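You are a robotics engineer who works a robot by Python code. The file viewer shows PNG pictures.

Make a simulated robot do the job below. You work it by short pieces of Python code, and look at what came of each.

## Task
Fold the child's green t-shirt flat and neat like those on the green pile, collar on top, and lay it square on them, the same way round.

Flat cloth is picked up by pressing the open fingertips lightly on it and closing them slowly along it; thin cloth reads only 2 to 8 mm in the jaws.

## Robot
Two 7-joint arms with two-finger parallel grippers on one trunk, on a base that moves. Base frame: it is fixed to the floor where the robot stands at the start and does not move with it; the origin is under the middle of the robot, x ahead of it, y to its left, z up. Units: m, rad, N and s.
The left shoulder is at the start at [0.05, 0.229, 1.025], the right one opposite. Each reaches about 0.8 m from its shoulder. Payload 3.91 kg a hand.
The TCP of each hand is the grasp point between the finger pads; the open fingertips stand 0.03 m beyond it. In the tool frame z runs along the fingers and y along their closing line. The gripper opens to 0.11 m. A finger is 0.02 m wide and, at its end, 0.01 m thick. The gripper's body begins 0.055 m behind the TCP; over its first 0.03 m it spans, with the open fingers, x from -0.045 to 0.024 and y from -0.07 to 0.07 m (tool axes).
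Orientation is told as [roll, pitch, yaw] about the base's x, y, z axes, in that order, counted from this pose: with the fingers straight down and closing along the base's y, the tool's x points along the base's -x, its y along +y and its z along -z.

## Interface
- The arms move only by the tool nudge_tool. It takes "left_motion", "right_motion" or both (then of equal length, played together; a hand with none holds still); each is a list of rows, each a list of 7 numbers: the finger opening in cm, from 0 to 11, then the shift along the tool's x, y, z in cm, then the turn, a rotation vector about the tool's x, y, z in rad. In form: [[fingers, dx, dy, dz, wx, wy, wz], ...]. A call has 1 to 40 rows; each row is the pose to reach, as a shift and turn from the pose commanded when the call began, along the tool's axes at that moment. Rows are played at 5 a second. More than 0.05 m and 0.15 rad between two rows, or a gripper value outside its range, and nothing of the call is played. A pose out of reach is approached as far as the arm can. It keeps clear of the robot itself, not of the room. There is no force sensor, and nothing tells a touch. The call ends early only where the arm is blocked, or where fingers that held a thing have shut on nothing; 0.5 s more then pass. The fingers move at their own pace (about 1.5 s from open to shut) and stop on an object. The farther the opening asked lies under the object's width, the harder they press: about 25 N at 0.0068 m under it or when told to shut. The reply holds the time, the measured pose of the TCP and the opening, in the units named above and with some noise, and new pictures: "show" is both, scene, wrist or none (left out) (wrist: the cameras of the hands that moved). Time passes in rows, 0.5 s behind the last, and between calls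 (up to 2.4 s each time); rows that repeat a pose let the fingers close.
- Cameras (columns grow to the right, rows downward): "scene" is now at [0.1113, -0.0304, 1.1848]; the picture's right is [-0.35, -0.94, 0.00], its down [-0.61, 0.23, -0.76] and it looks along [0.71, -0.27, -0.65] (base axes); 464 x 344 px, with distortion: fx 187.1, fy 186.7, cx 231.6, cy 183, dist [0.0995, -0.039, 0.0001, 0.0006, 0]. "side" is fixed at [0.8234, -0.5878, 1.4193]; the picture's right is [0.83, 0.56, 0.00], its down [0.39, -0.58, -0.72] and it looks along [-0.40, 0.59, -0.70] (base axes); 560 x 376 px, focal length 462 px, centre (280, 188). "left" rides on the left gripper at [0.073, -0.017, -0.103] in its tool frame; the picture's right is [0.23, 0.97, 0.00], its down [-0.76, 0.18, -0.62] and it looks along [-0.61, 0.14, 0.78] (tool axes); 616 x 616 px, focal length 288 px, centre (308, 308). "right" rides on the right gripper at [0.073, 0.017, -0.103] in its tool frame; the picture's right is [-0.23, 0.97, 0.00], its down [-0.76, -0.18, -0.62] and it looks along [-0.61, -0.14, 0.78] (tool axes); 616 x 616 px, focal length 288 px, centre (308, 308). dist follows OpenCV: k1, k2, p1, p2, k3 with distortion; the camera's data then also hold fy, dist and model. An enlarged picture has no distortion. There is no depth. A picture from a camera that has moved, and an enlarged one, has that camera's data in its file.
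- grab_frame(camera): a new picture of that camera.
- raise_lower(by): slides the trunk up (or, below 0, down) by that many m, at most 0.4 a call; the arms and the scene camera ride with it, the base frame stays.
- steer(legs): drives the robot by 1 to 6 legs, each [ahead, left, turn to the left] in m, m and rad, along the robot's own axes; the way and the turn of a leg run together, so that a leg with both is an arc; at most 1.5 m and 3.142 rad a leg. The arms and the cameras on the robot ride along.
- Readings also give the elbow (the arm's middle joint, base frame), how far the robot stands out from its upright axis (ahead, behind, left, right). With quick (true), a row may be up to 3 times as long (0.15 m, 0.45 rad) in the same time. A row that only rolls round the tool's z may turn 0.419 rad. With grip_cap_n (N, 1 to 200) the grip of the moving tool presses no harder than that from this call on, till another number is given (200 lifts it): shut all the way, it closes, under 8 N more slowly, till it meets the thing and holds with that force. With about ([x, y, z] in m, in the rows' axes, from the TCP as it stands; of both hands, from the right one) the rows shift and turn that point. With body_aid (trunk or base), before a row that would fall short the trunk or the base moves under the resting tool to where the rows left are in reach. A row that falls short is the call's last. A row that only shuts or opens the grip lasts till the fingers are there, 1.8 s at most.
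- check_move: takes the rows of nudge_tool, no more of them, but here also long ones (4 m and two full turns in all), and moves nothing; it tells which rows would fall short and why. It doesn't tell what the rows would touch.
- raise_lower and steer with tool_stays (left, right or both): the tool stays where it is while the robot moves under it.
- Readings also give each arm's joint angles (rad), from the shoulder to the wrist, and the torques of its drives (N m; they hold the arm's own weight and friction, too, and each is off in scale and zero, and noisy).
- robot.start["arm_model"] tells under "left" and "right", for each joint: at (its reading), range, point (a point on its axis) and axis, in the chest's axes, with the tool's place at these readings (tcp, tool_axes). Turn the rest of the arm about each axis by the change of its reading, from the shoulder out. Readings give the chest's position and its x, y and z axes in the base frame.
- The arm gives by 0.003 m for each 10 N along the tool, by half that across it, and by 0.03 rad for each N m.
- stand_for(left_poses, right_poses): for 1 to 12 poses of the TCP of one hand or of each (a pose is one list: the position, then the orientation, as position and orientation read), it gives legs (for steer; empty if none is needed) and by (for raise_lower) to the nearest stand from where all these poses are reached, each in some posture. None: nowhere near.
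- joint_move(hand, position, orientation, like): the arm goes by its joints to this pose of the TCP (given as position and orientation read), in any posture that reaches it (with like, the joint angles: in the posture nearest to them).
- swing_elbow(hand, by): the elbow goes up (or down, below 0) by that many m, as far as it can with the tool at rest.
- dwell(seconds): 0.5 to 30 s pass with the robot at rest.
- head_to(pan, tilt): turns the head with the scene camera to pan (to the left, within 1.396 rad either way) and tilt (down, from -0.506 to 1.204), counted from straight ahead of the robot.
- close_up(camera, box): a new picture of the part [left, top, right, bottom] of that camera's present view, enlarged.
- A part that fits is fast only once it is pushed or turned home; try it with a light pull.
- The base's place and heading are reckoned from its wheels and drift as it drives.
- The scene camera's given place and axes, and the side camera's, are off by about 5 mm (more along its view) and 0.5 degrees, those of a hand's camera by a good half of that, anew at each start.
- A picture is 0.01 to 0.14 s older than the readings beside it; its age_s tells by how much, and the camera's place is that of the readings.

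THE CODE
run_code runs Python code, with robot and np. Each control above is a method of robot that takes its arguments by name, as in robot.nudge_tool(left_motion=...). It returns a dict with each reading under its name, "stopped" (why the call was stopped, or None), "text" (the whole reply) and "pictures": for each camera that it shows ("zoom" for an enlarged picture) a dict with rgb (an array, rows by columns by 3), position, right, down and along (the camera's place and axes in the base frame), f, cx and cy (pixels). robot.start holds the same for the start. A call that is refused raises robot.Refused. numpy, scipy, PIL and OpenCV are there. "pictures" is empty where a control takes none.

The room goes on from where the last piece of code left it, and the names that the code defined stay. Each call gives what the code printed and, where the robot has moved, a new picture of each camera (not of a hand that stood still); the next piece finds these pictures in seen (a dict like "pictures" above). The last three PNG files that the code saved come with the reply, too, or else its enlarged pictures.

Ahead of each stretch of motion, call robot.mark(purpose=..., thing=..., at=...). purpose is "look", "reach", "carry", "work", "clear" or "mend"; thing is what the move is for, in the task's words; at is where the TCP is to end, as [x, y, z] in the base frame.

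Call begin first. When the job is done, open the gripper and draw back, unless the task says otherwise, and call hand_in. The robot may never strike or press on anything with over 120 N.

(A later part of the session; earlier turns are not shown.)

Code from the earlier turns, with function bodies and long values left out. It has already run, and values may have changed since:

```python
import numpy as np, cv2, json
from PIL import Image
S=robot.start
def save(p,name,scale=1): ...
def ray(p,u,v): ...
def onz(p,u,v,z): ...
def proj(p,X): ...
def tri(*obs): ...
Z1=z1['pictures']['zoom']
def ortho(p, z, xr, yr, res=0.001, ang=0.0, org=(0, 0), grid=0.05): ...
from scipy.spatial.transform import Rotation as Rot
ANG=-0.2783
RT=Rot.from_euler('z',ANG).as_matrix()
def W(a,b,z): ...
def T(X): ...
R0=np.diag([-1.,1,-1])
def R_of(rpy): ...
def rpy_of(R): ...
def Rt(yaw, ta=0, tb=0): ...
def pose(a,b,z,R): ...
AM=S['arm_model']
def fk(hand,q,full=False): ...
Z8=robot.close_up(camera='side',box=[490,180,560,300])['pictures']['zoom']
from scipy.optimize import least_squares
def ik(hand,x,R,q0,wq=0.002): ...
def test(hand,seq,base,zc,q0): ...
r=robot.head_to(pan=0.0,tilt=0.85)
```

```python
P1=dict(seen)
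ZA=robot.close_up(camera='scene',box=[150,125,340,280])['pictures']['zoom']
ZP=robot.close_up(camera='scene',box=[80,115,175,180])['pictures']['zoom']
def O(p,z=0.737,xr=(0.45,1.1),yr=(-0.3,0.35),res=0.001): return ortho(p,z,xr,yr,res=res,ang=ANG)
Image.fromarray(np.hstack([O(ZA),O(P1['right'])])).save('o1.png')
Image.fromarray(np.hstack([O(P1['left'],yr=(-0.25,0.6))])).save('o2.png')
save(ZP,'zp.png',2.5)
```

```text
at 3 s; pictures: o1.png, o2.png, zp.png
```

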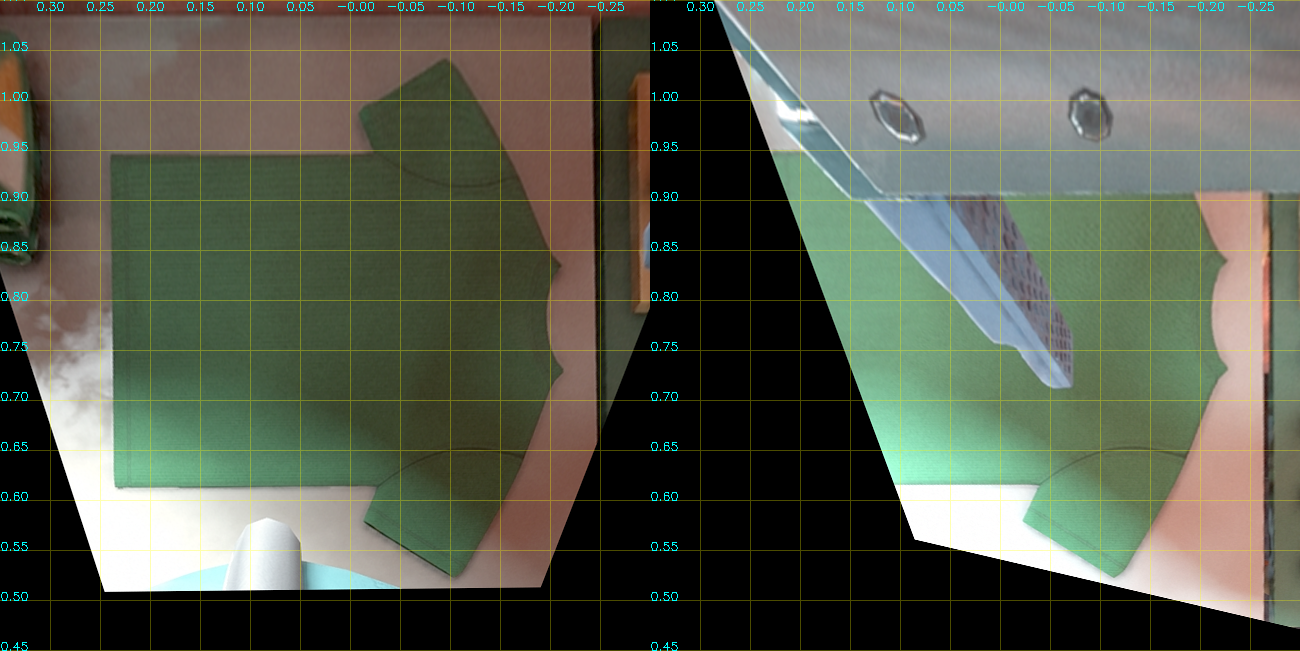

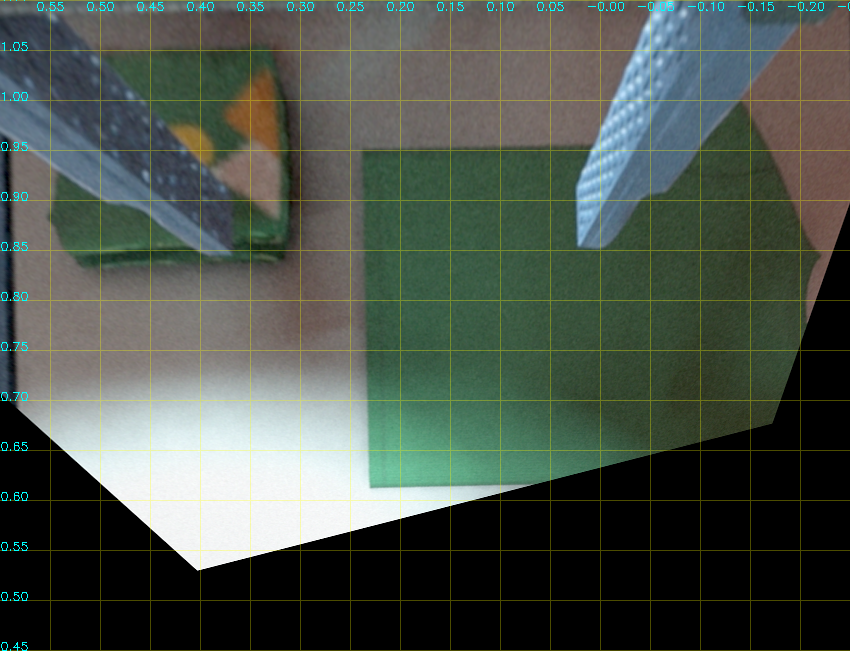

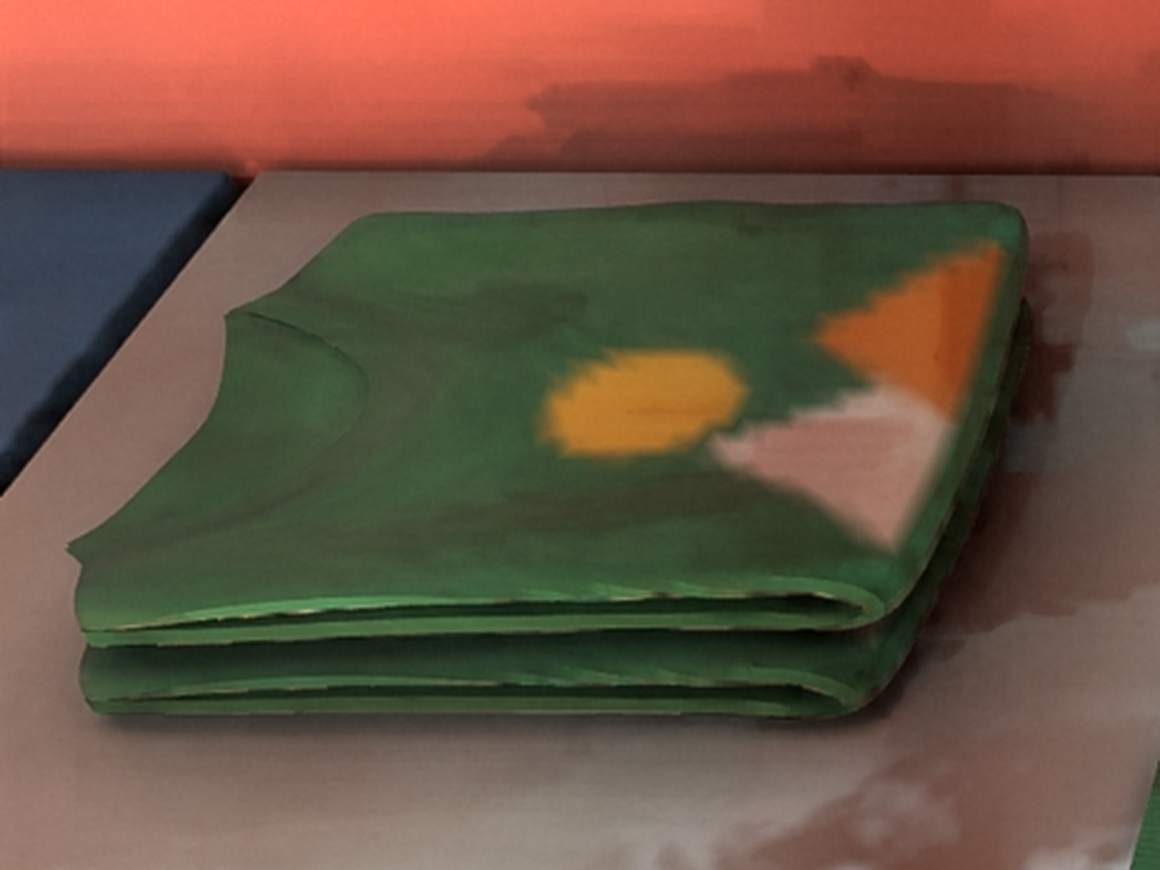

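```python
from scipy.interpolate import PchipInterpolator
last=r
CMD={}
def sync(r):
    for h in ('left','right'):
        CMD[h]=(np.array(r[h+'_position']),R_of(r[h+'_orientation']))
sync(r)
# a key is [a,b,z of the fingertips' end, yaw, ta, tb, opening cm] in the table frame
def k2pose(k):
    R=Rt(k[3],k[4],k[5]);return W(*k[:3])-0.03*R[:,2],R
def tip(r,h):
    R=R_of(r[h+'_orientation']);return T(np.array(r[h+'_position'])+0.03*R[:,2])
def curkey(r,h,yaw_near=0):
    R=RT.T@R_of(r[h+'_orientation'])@R0.T
    tb,nta,yaw=Rot.from_matrix(R).as_euler('XYZ')
    yaw+=2*np.pi*np.round((yaw_near-yaw)/(2*np.pi))
    return np.r_[tip(r,h),yaw,-nta,tb,r[h+'_gripper_width']*100]
KEY={h:curkey(r,h) for h in ('left','right')}
def path(h,keys,ease=True):
    ts=[0]+[t for t,k in keys];K=np.array([KEY[h]]+[k for t,k in keys],float)
    n=int(ts[-1])
    if ease:
        ts=[-1]+ts+[n+1];K=np.vstack([K[0],K,K[-1]])
    return PchipInterpolator(ts,K)(np.arange(1,n+1))
def rows(h,ks):
    x0,Rc=CMD[h];out=[];px,pR=x0,Rc;ms=0;mr=0
    for k in ks:
        x,R=k2pose(k)
        ms=max(ms,np.linalg.norm(x-px));mr=max(mr,Rot.from_matrix(pR.T@R).magnitude());px,pR=x,R
        out.append([float(np.clip(k[6],0,11))]+list(map(float,100*Rc.T@(x-x0)))+list(map(float,Rot.from_matrix(Rc.T@R).as_rotvec())))
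    return out,ms,mr
def report(r):
    print('t',r['clock'],'stopped',r['stopped'],'chest',T(r['chest position']))
    for h in ('left','right'):
        print(h,'tip',curkey(r,h,KEY[h][3]),'err mm',1000*(tip(r,h)-KEY[h][:3]).round(4))
        print('   q',r[h+'_joint angles'],'tau',r[h+'_joint torques'],'elbow',T(r[h+'_elbow']))
def go(left=None,right=None,check=False,**kw):
    global last
    args={}
    for h,ks in (('left',left),('right',right)):
        if ks is not None:
            args[h+'_motion'],ms,mr=rows(h,ks)
            if check or ms>0.049 or mr>0.148: print(h,'rows',len(ks),'max step %.3f %.3f'%(ms,mr))
    if check:
        c=robot.check_move(**args);print(c['text']);return c
    r=robot.nudge_tool(**args,**kw);last=r
    for h,ks in (('left',left),('right',right)):
        if ks is not None:
            KEY[h]=np.array(ks[-1]);CMD[h]=k2pose(ks[-1])
    if r['stopped']: print(r['text'])
    report(r);return r
print(KEY)
PI=np.pi
for ta in (0.0,0.15,0.3):
    L=path('left',[(28,[0.635,0.197,0.775,PI-0.02,0.5,0,4.5]),(32,[0.635,0.197,0.738,PI-0.02,0.5,0,4.5])])
    Rr=path('right',[(28,[0.56,-0.097,0.775,-PI+0.02,ta,0,4.2]),(32,[0.56,-0.097,0.738,-PI+0.02,ta,0,4.2])])
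    go(L,Rr,check=True)
```

```text
{'left': array([ 0.7336,  0.1489,  1.007 ,  0.0203, -0.    ,  0.002 , 11.    ]), 'right': array([ 0.6254, -0.1971,  0.9596,  0.0013, -0.002 , -0.005 , 11.    ])}
left rows 32 max step 0.013 0.168
right rows 32 max step 0.012 0.167
left hand would fall short: row 24, 25, 26, 27, 28, 29 (row 24: joint 4 at its end (1 is at the shoulder); short by 0.007 m and 0.052 rad; another posture of the arm reaches the last pose; with body_aid the robot looks for a place from which the rows are in reach)
left rows 32 max step 0.013 0.168
right rows 32 max step 0.012 0.167
left hand would fall short: row 24, 25, 26, 27, 28, 29 (row 24: joint 4 at its end (1 is at the shoulder); short by 0.007 m and 0.052 rad; another posture of the arm reaches the last pose; with body_aid the robot looks for a place from which the rows are in reach)
right hand would fall short: row 19, 20, 21, 22, 23, 24, 25, 26, 27, 28, 29, 30, 31, 32 (row 19: joint 4 at its end (1 is at the shoulder); short by 0.006 m and 0.07 rad; the last pose is in reach with the trunk moved by 0.05 m; with body_aid the robot looks for a place from which the rows are in reach)
left rows 32 max step 0.013 0.168
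right rows 32 max step 0.012 0.168
left hand would fall short: row 24, 25, 26, 27, 28, 29 (row 24: joint 4 at its end (1 is at the shoulder); short by 0.007 m and 0.052 rad; another posture of the arm reaches the last pose; with body_aid the robot looks for a place from which the rows are in reach)
right hand would fall short: row 16, 17, 18, 19, 20, 21, 22, 23, 24, 25, 26, 27, 28, 29, 30, 31, 32 (row 16: joint 4 at its end (1 is at the shoulder); short by 0.007 m and 0.087 rad; the last pose is in reach with the trunk moved by 0.1 m; with body_aid the robot looks for a place from which the rows are in reach)
at 3 s; pictures: scene, side
```

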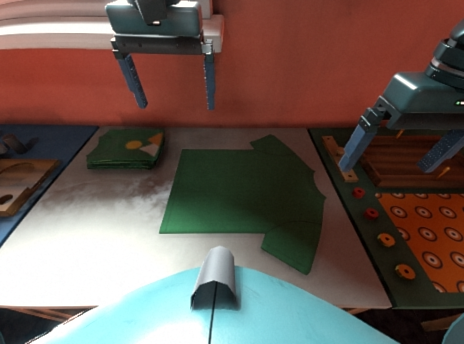

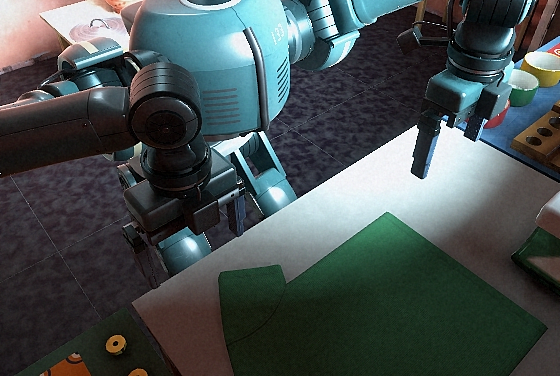

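```python
L=path('left',[(32,[0.632,0.197,0.768,PI-0.02,0.3,0,4.5])])
Rr=path('right',[(32,[0.555,-0.097,0.768,-PI+0.02,0.0,0,4.2])])
c=go(L,Rr,check=True)
if 'short' not in c['text']:
    robot.mark(purpose='reach',thing='green t-shirt (near hem corner and near sleeve)',at=list(W(0.555,-0.097,0.767)))
    r=go(L,Rr)
```

```text
left rows 32 max step 0.013 0.146
right rows 32 max step 0.011 0.146
every row is in reach
t 10.2 stopped None chest [0.2889 0.052  1.0241]
left tip [ 0.6316  0.1971  0.7678  3.1237  0.299  -0.0015  4.51  ] err mm [-0.4  0.1 -0.2]
   q [1.984, 0.675, -2.192, 2.433, -1.95, 1.147, 1.782] tau [9.33, 0.3, 5.45, -0.62, -0.25, 0.31, 0.01] elbow [0.5699 0.4655 1.1151]
right tip [ 0.5547 -0.0971  0.7679 -3.1199  0.002   0.002   4.18  ] err mm [-0.3 -0.1 -0.1]
   q [2.077, 0.693, -2.251, 2.503, -1.602, 1.063, 1.674] tau [9.51, -1.04, 4.61, 0.69, 0.08, 0.11, 0.01] elbow [ 0.5666 -0.3601  1.134 ]
at 10 s; pictures: scene, right, left, side
```

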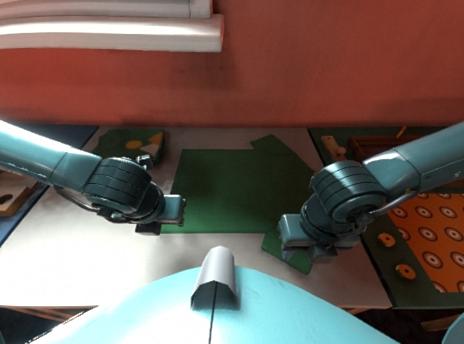

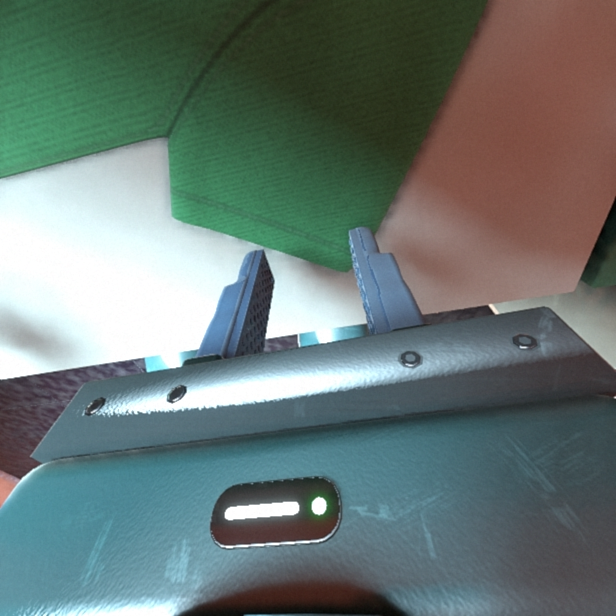

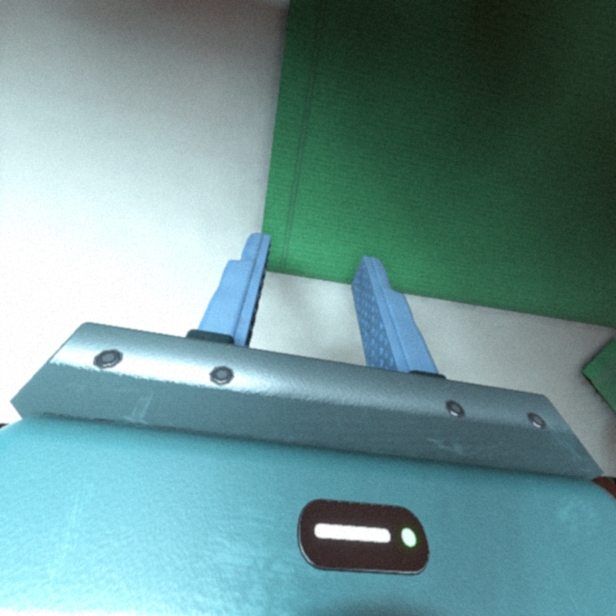

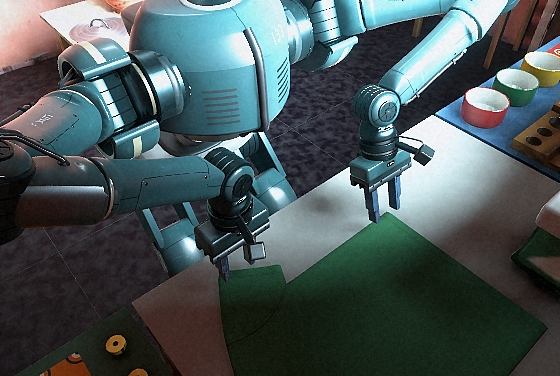

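```python
P2=dict(seen)
for nm,a,b in [('cuffTop',(376,13),(347,272)),('cuffLow',(478,65),(172,216)),('pit',(456,115),(168,137))]:
    X,e=tri((P1['right'],*a),(P2['right'],*b));print(nm,T(X),e, T(onz(P2['right'],*b,0.737)))
def tipsdraw(im,r,h,xr,yr,res):
    R=R_of(r[h+'_orientation']);x=np.array(r[h+'_position'])+0.03*R[:,2];w=r[h+'_gripper_width']/2
    for s in (-1,1):
        pts=[T(x+R@np.array([dx,s*(w+dy),0])) for dx,dy in ((-.01,0),(.01,0),(.01,.01),(-.01,.01))]
        pp=np.array([[(yr[1]-p[1])/res,(xr[1]-p[0])/res] for p in pts]).round().astype(np.int32)
        cv2.polylines(im,[pp],True,(255,0,0),1)
    return im
xr=(0.48,0.72)
a=tipsdraw(O(P2['left'],xr=xr,yr=(0.08,0.32),res=0.0004),r,'left',xr,(0.08,0.32),0.0004)
b=tipsdraw(O(P2['right'],xr=xr,yr=(-0.22,0.02),res=0.0004),r,'right',xr,(-0.22,0.02),0.0004)
Image.fromarray(np.hstack([a,b])).save('o1.png')
for h in ('left','right'):
    R=R_of(r[h+'_orientation']);x=np.array(r[h+'_position'])+0.03*R[:,2];w=r[h+'_gripper_width']/2
    print(h,proj(P2[h],[x+R@np.array([dx,s*w,0]) for s in (-1,1) for dx in (.01,-.01)]))
ZS=robot.close_up(camera='side',box=[190,170,430,320])['pictures']['zoom'];save(ZS,'zs.png',2)
ZR=robot.close_up(camera='right',box=[150,130,430,340])['pictures']['zoom'];save(ZR,'zr.png',1.5)
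```

```text
cuffTop [ 0.5237 -0.1136  0.7328] [0.0024, 0.0024] [ 0.5275 -0.1156  0.737 ]
cuffLow [ 0.581  -0.0138  0.7211] [0.0009, 0.0009] [ 0.5855 -0.0215  0.737 ]
pit [ 0.6209 -0.0272  0.7093] [0.0004, 0.0004] [ 0.6222 -0.039   0.737 ]
left [[267.6938 236.5823]
 [262.3229 270.7906]
 [354.964  255.2788]
 [343.2046 286.6977]]
right [[267.4931 256.7474]
 [278.741  288.1174]
 [348.4815 239.5086]
 [353.7939 273.4311]]
at 10 s; pictures: o1.png, zs.png, zr.png
```

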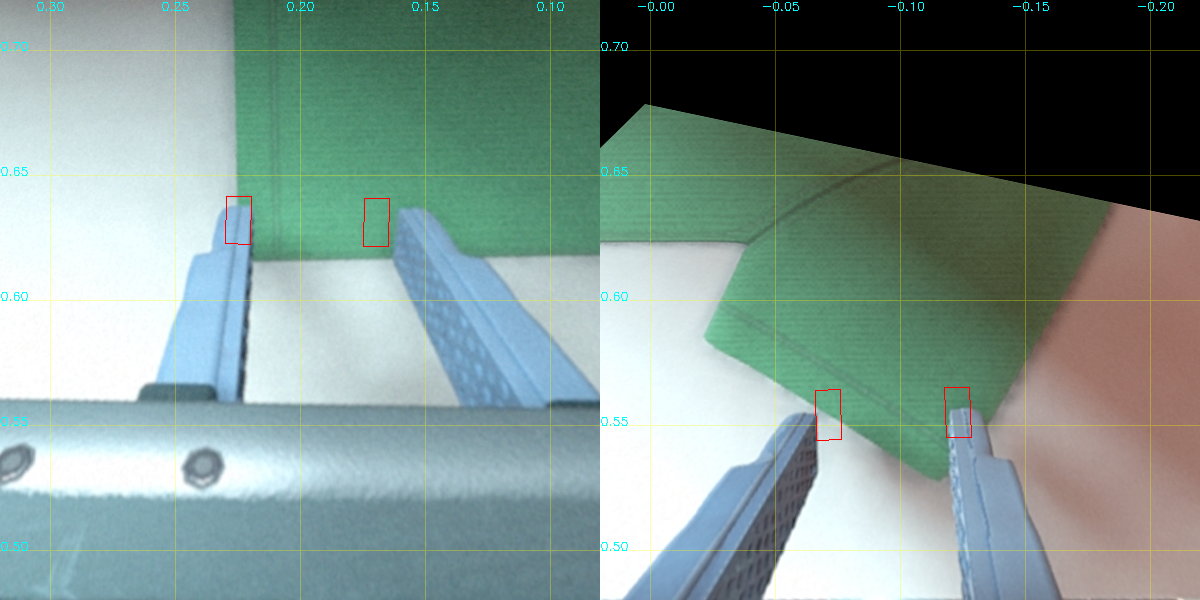

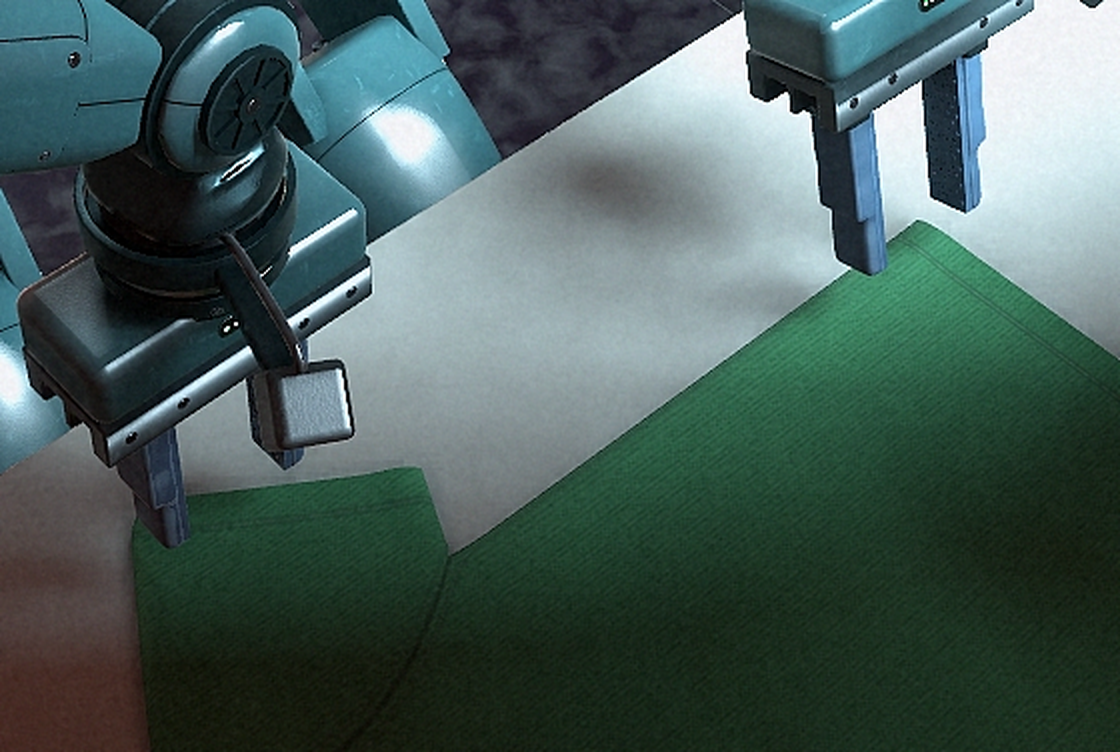

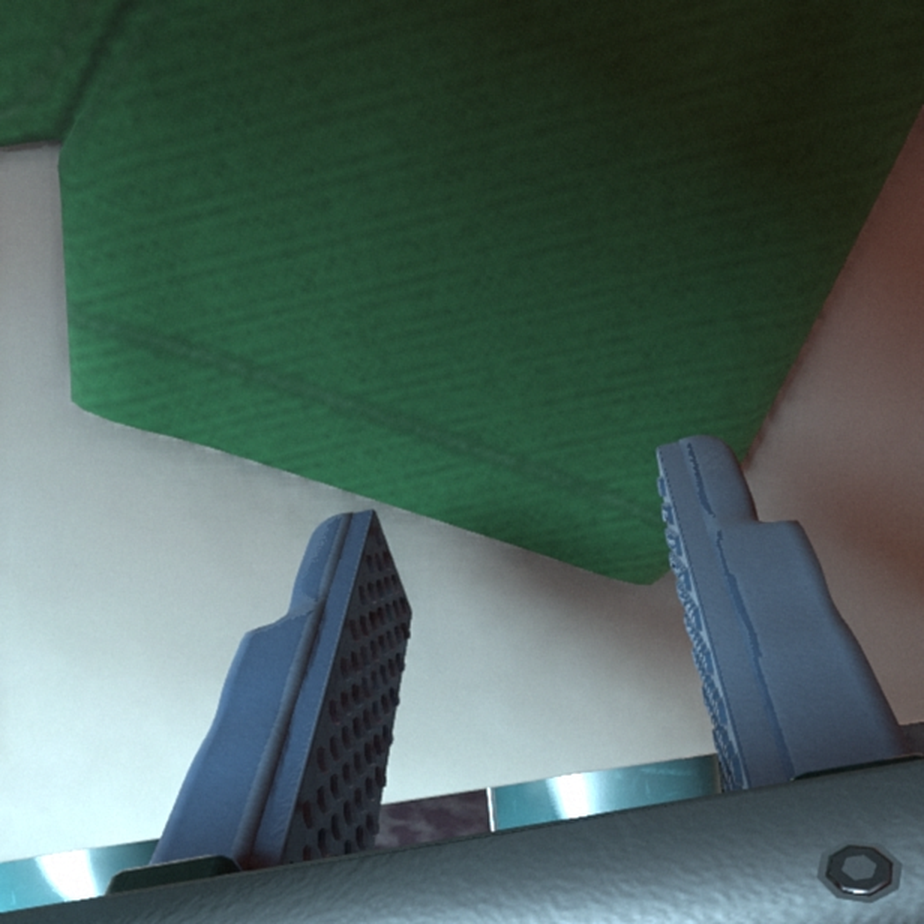

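```python
def force(r,r0,h):
    q=np.array(r[h+'_joint angles']);x,R,pts,axs=fk(h,q,True);x=x+0.03*R[:,2]
    J=np.cross(axs,x-pts)
    dt=np.array(r[h+'_joint torques'])-np.array(r0[h+'_joint torques'])
    w=np.array([1,1,1.5,1.5,4,4,4])
    return -np.linalg.lstsq(J*w[:,None],dt*w,rcond=None)[0]
r_free=r
L=path('left',[(6,[0.634,0.192,0.739,PI-0.02,0.3,0,4.5])])
Rr=path('right',[(6,[0.558,-0.100,0.736,-PI+0.02,0.0,0,4.2])])
r=go(L,Rr)
print(force(r,r_free,'left'),force(r,r_free,'right'))
```

```text
t 11.8 stopped None chest [0.2876 0.0521 1.0241]
left tip [0.6338 0.1923 0.7441 3.1246 0.3051 0.0016 4.51  ] err mm [-0.2  0.3  5.1]
   q [1.904, 0.635, -2.215, 2.4, -2.046, 1.143, 1.833] tau [5.7, -0.87, 2.54, 0.05, 0.26, -0.56, -0.02] elbow [0.5836 0.4546 1.098 ]
right tip [ 0.5574 -0.099   0.7417 -3.1199  0.007   0.0002  4.18  ] err mm [-0.6  1.   5.7]
   q [1.901, 0.735, -2.196, 2.473, -1.74, 1.134, 1.688] tau [6.53, -2.17, 2.56, 0.3, -0.33, -0.23, 0.08] elbow [ 0.5747 -0.3695  1.0911]
[ 0.1721  2.8288 13.4306] [-1.109  -1.9664 14.    ]
at 12 s; pictures: scene, right, left, side
```

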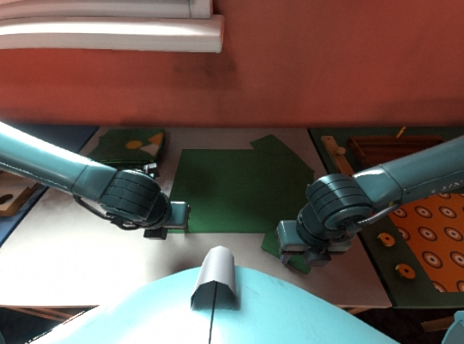

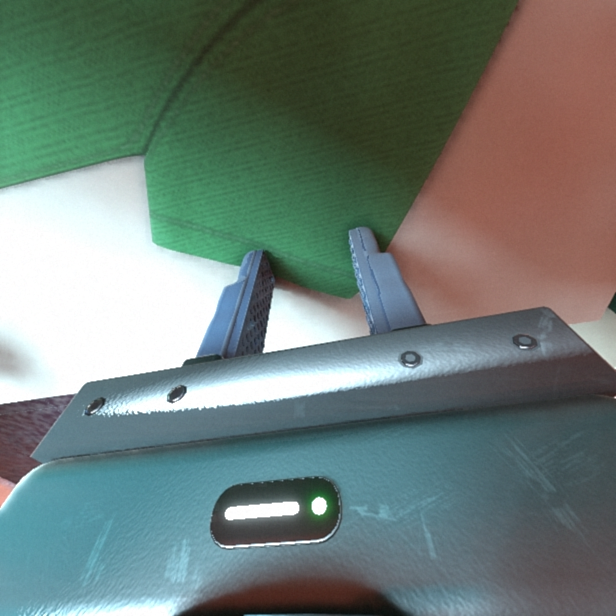

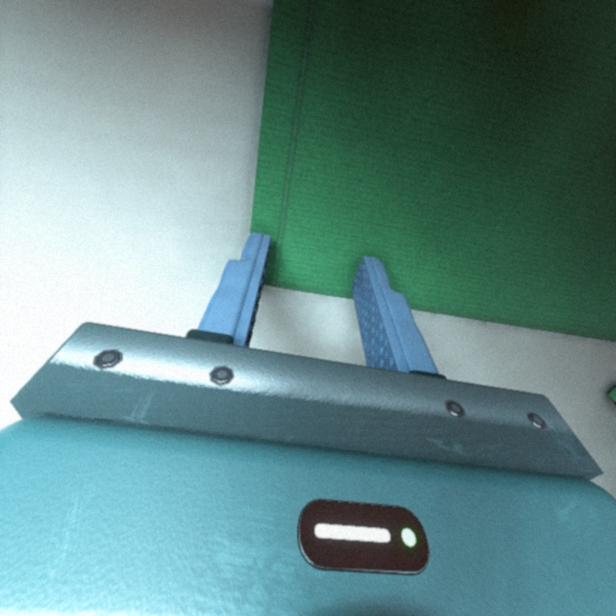

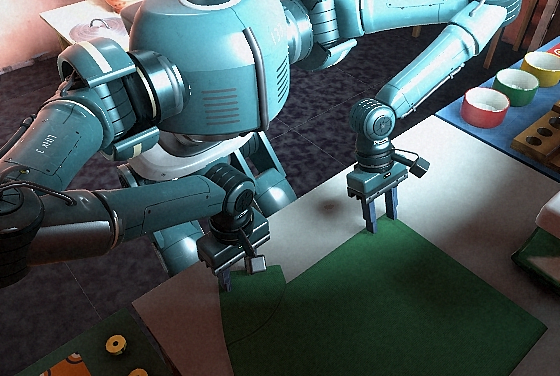

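```python
def pinch(h,db,dz,n=10,da=0,hold=3):
    k0=KEY[h].copy();out=[]
    k=k0.copy();k[2]+=dz;out.append(k.copy())
    for i in range(1,n+1):
        k=k0.copy();k[2]+=dz;k[1]+=db*i/n;k[0]+=da*i/n;k[6]=k0[6]*(1-i/n);out.append(k)
    return np.array(out+[out[-1]]*hold)
robot.mark(purpose='work',thing='green t-shirt (fold near side in)',at=list(W(0.83,-0.08,0.775)))
r=go(pinch('left',-0.020,0.0025),pinch('right',0.018,0.003))
print(force(r,r_free,'left'),force(r,r_free,'right'))
def zoomhands(name='zh.png',box=[170,140,450,350]):
    ims=[robot.close_up(camera=h,box=box)['pictures']['zoom']['rgb'] for h in ('left','right')]
    Image.fromarray((255*(np.hstack(ims)/255.)**0.75).astype(np.uint8)).save(name)
def zoom(cam,box,name,scale=2,g=0.75):
    p=robot.close_up(camera=cam,box=box)['pictures']['zoom']
    im=Image.fromarray((255*(p['rgb']/255.)**g).astype(np.uint8));im.resize((int(im.width*scale),int(im.height*scale)),Image.LANCZOS).save(name);return p
zoomhands();ZS=zoom('side',[190,170,450,340],'zs.png')
```

```text
t 14.7 stopped None chest [0.2881 0.052  1.0238]
left tip [0.6339 0.1717 0.7443 3.1188 0.3022 0.0047 0.46  ] err mm [-0.1 -0.3  2.8]
   q [1.881, 0.559, -2.169, 2.37, -2.018, 1.166, 1.869] tau [7.11, -0.26, 3.49, -0.21, 0.03, -0.43, 0.01] elbow [0.5978 0.4339 1.096 ]
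right tip [ 0.558  -0.0823  0.742  -3.1219 -0.     -0.      0.37  ] err mm [-0.  -0.3  3. ]
   q [1.88, 0.665, -2.155, 2.447, -1.716, 1.138, 1.731] tau [7.18, -1.66, 3.44, 0.92, 0.01, -0.43, 0.02] elbow [ 0.5883 -0.3519  1.0901]
[-0.0791  2.3503  9.2832] [ 0.5273 -2.5133  8.8978]
at 15 s; pictures: scene, right, left, side, zh.png, zs.png
```

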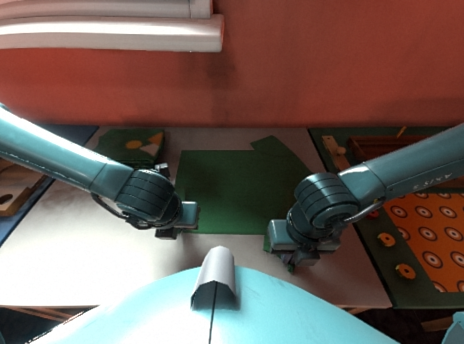

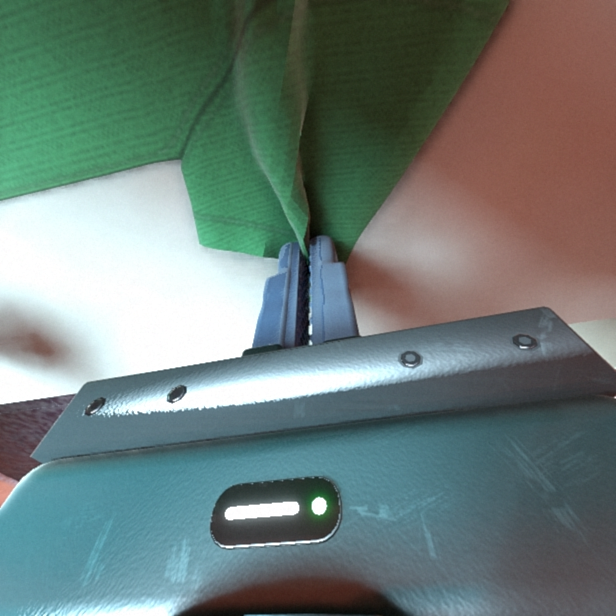

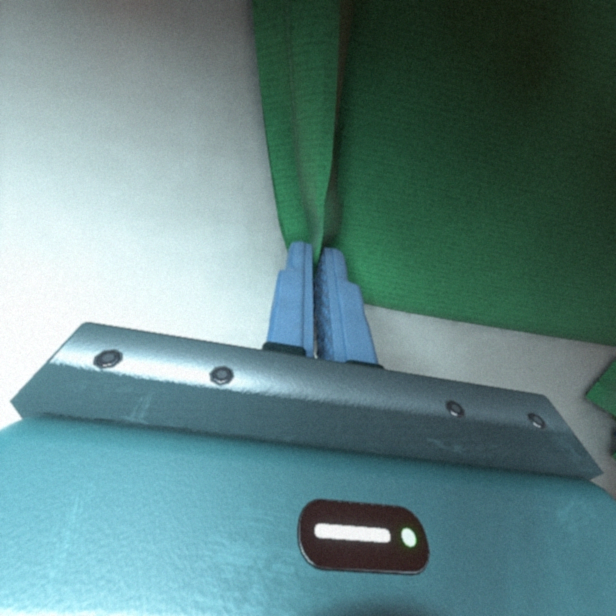

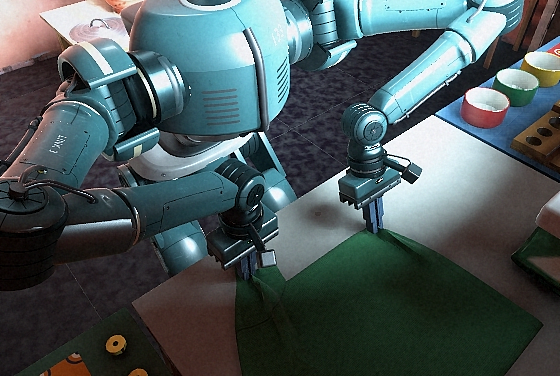

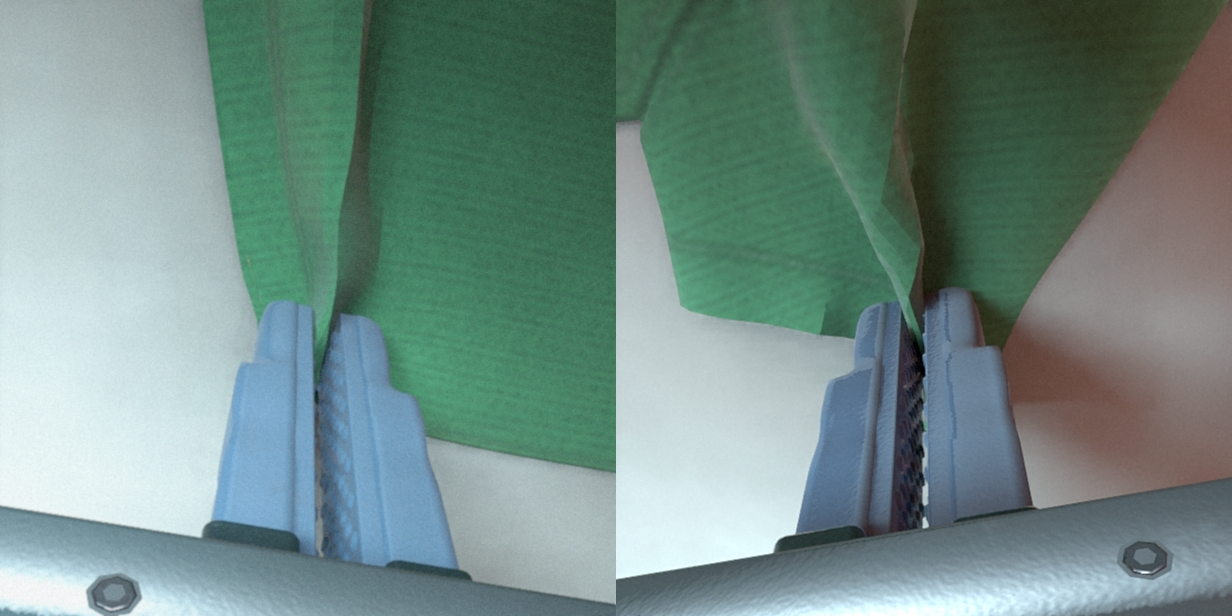

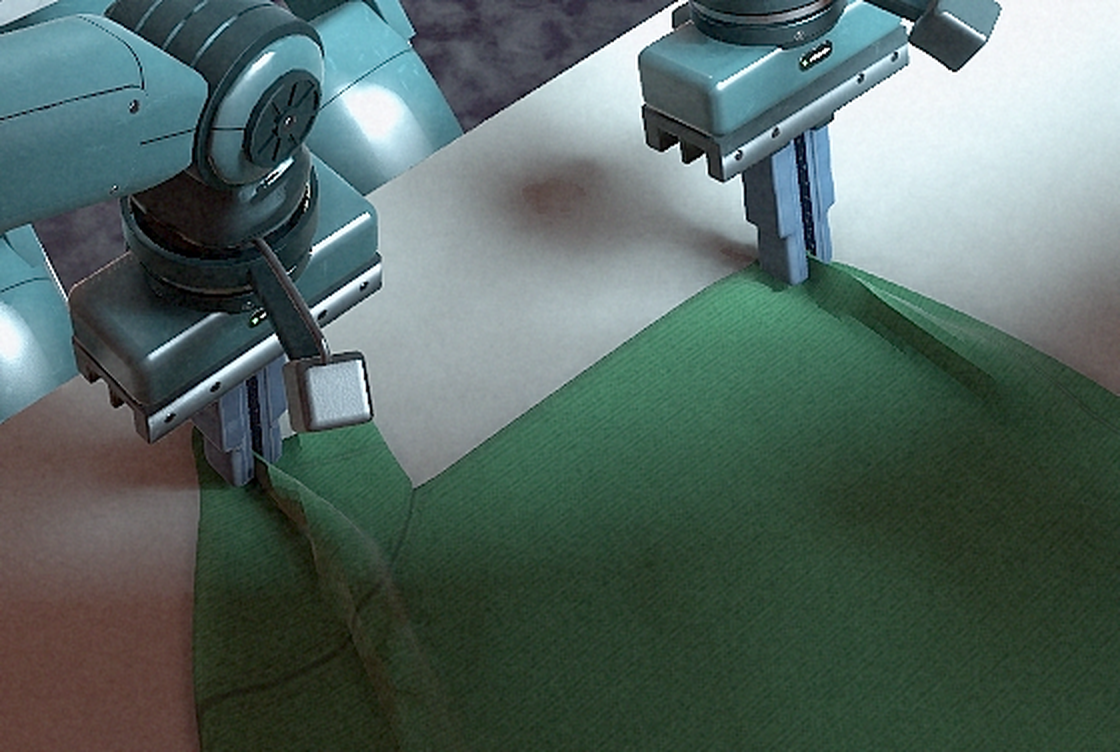

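```python
def arc(h,kend,hgt,n=24,zs=None):
    k0=KEY[h].copy();kend=np.array(kend,float);out=[]
    for i in range(1,n+1):
        u=i/n;s=0.35*u+0.65*(3*u*u-2*u**3);th=PI*s
        k=k0+(kend-k0)*s
        k[:2]=k0[:2]+(kend[:2]-k0[:2])*(0.25*s+0.75*(1-np.cos(th))/2)
        k[2]+=hgt*np.sin(th)
        out.append(k)
    return np.array(out)
L=arc('left',[0.757,0.175,0.760,PI-0.02,-0.6,0,0],0.042)
Rr=arc('right',[0.826,-0.085,0.762,-PI+0.02,-0.42,0,0],0.095)
c=go(L,Rr,check=True)
if 'short' not in c['text']:
    r=go(L,Rr);zoomhands();ZS=zoom('side',[200,170,500,370],'zs.png');ZA=zoom('scene',[150,125,340,280],'za.png')
```

```text
left rows 24 max step 0.011 0.050
right rows 24 max step 0.022 0.023
every row is in reach
t 20.0 stopped None chest [0.2887 0.0521 1.0249]
left tip [ 0.7563  0.1748  0.76    3.1219 -0.6002 -0.0021  0.46  ] err mm [-0.7 -0.2  0. ]
   q [1.606, 0.227, -1.986, 0.949, -0.934, 1.747, 0.618] tau [14.7, 1.06, 4.75, -1.82, 0.26, 0.47, 0.09] elbow [0.6423 0.3364 1.0269]
right tip [ 0.8253 -0.0844  0.7622 -3.1254 -0.4171  0.0044  0.37  ] err mm [-0.7  0.6  0.2]
   q [1.604, 0.185, -1.972, 0.731, -1.044, 1.7, 0.483] tau [17.4, 0.24, 4.16, -1.08, 0.13, 0.25, 0.1] elbow [ 0.6494 -0.2128  1.027 ]
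at 20 s; pictures: scene, right, left, side, zh.png, zs.png, za.png
```

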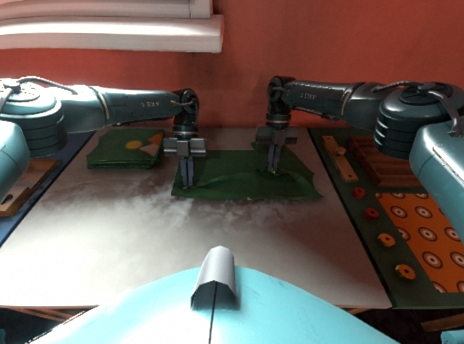

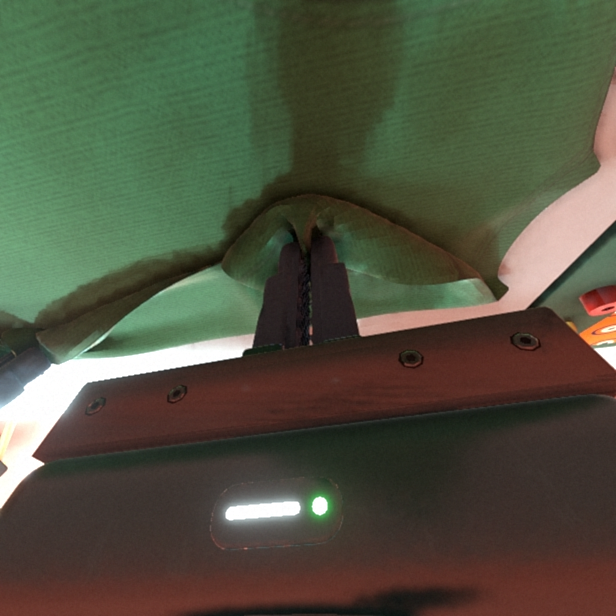

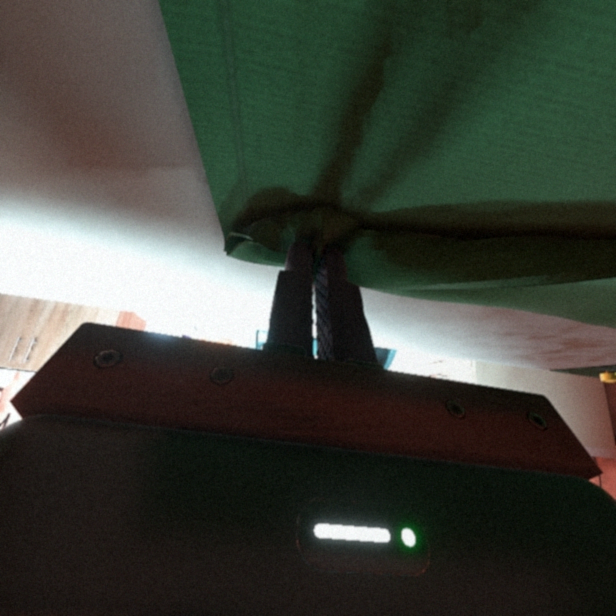

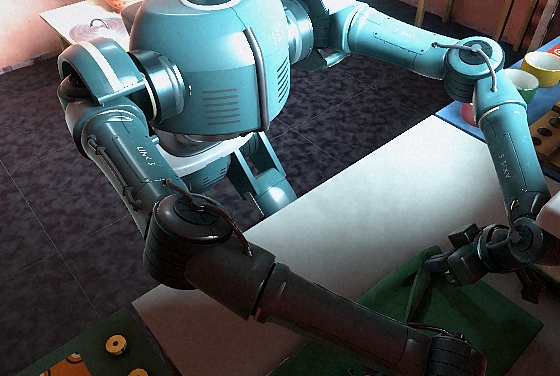

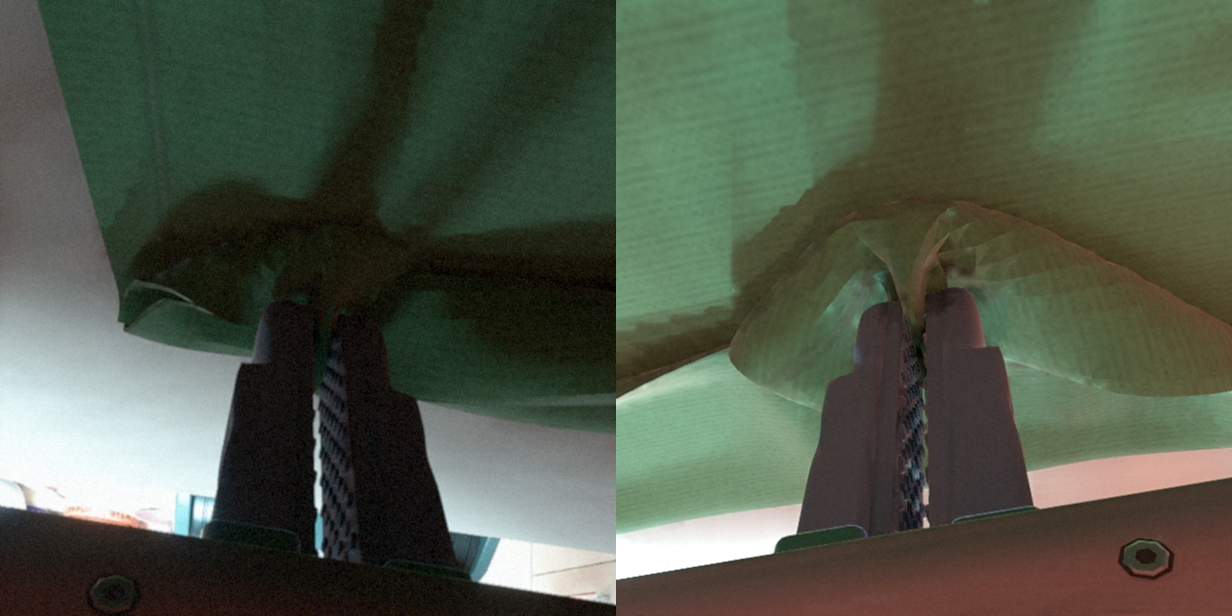

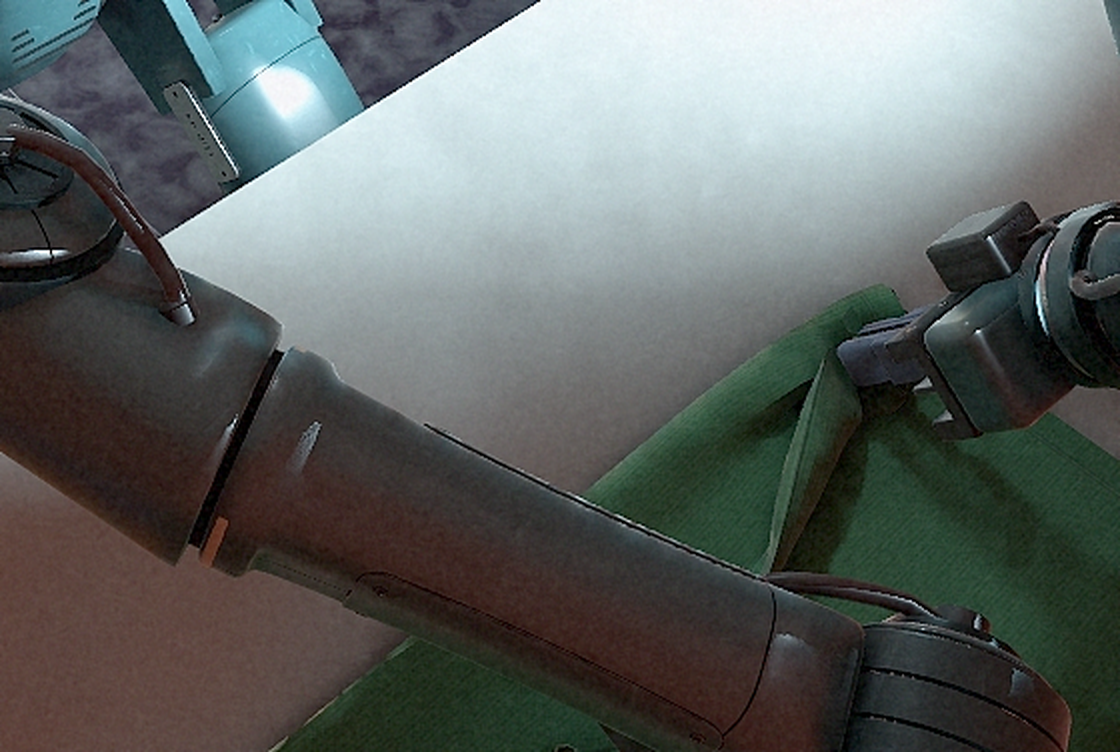

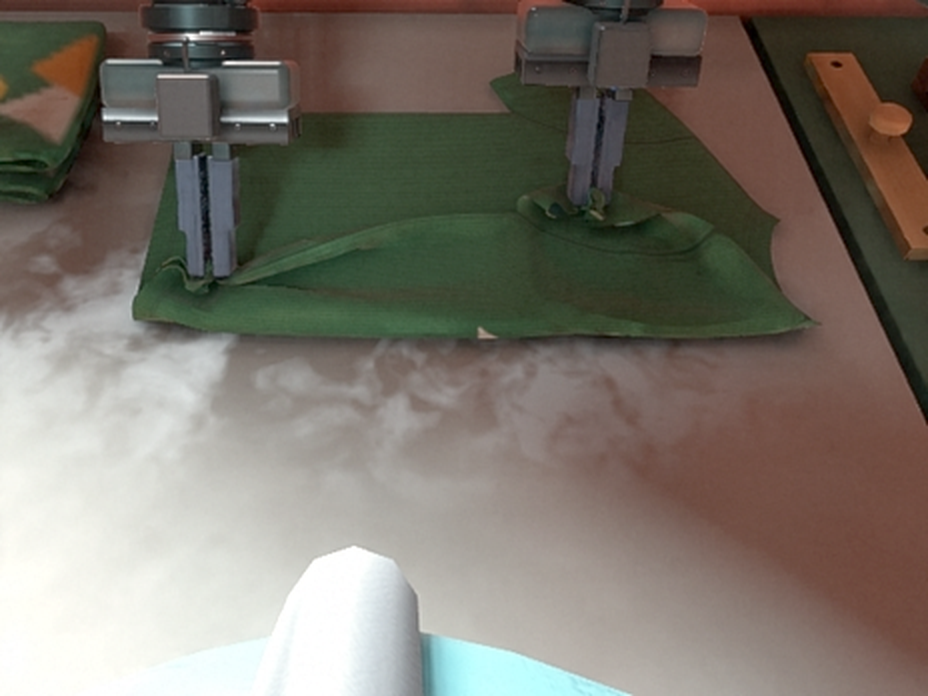

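```python
P3=dict(seen)
Image.fromarray(O(ZA,z=0.742,xr=(0.62,1.06),yr=(-0.28,0.3),res=0.0005)).save('o1.png')
ZS2=zoom('side',[380,220,500,320],'zs.png')
ZA2=zoom('scene',[165,160,265,210],'za.png',2.5)
```

```text
at 20 s; pictures: o1.png, zs.png, za.png
```

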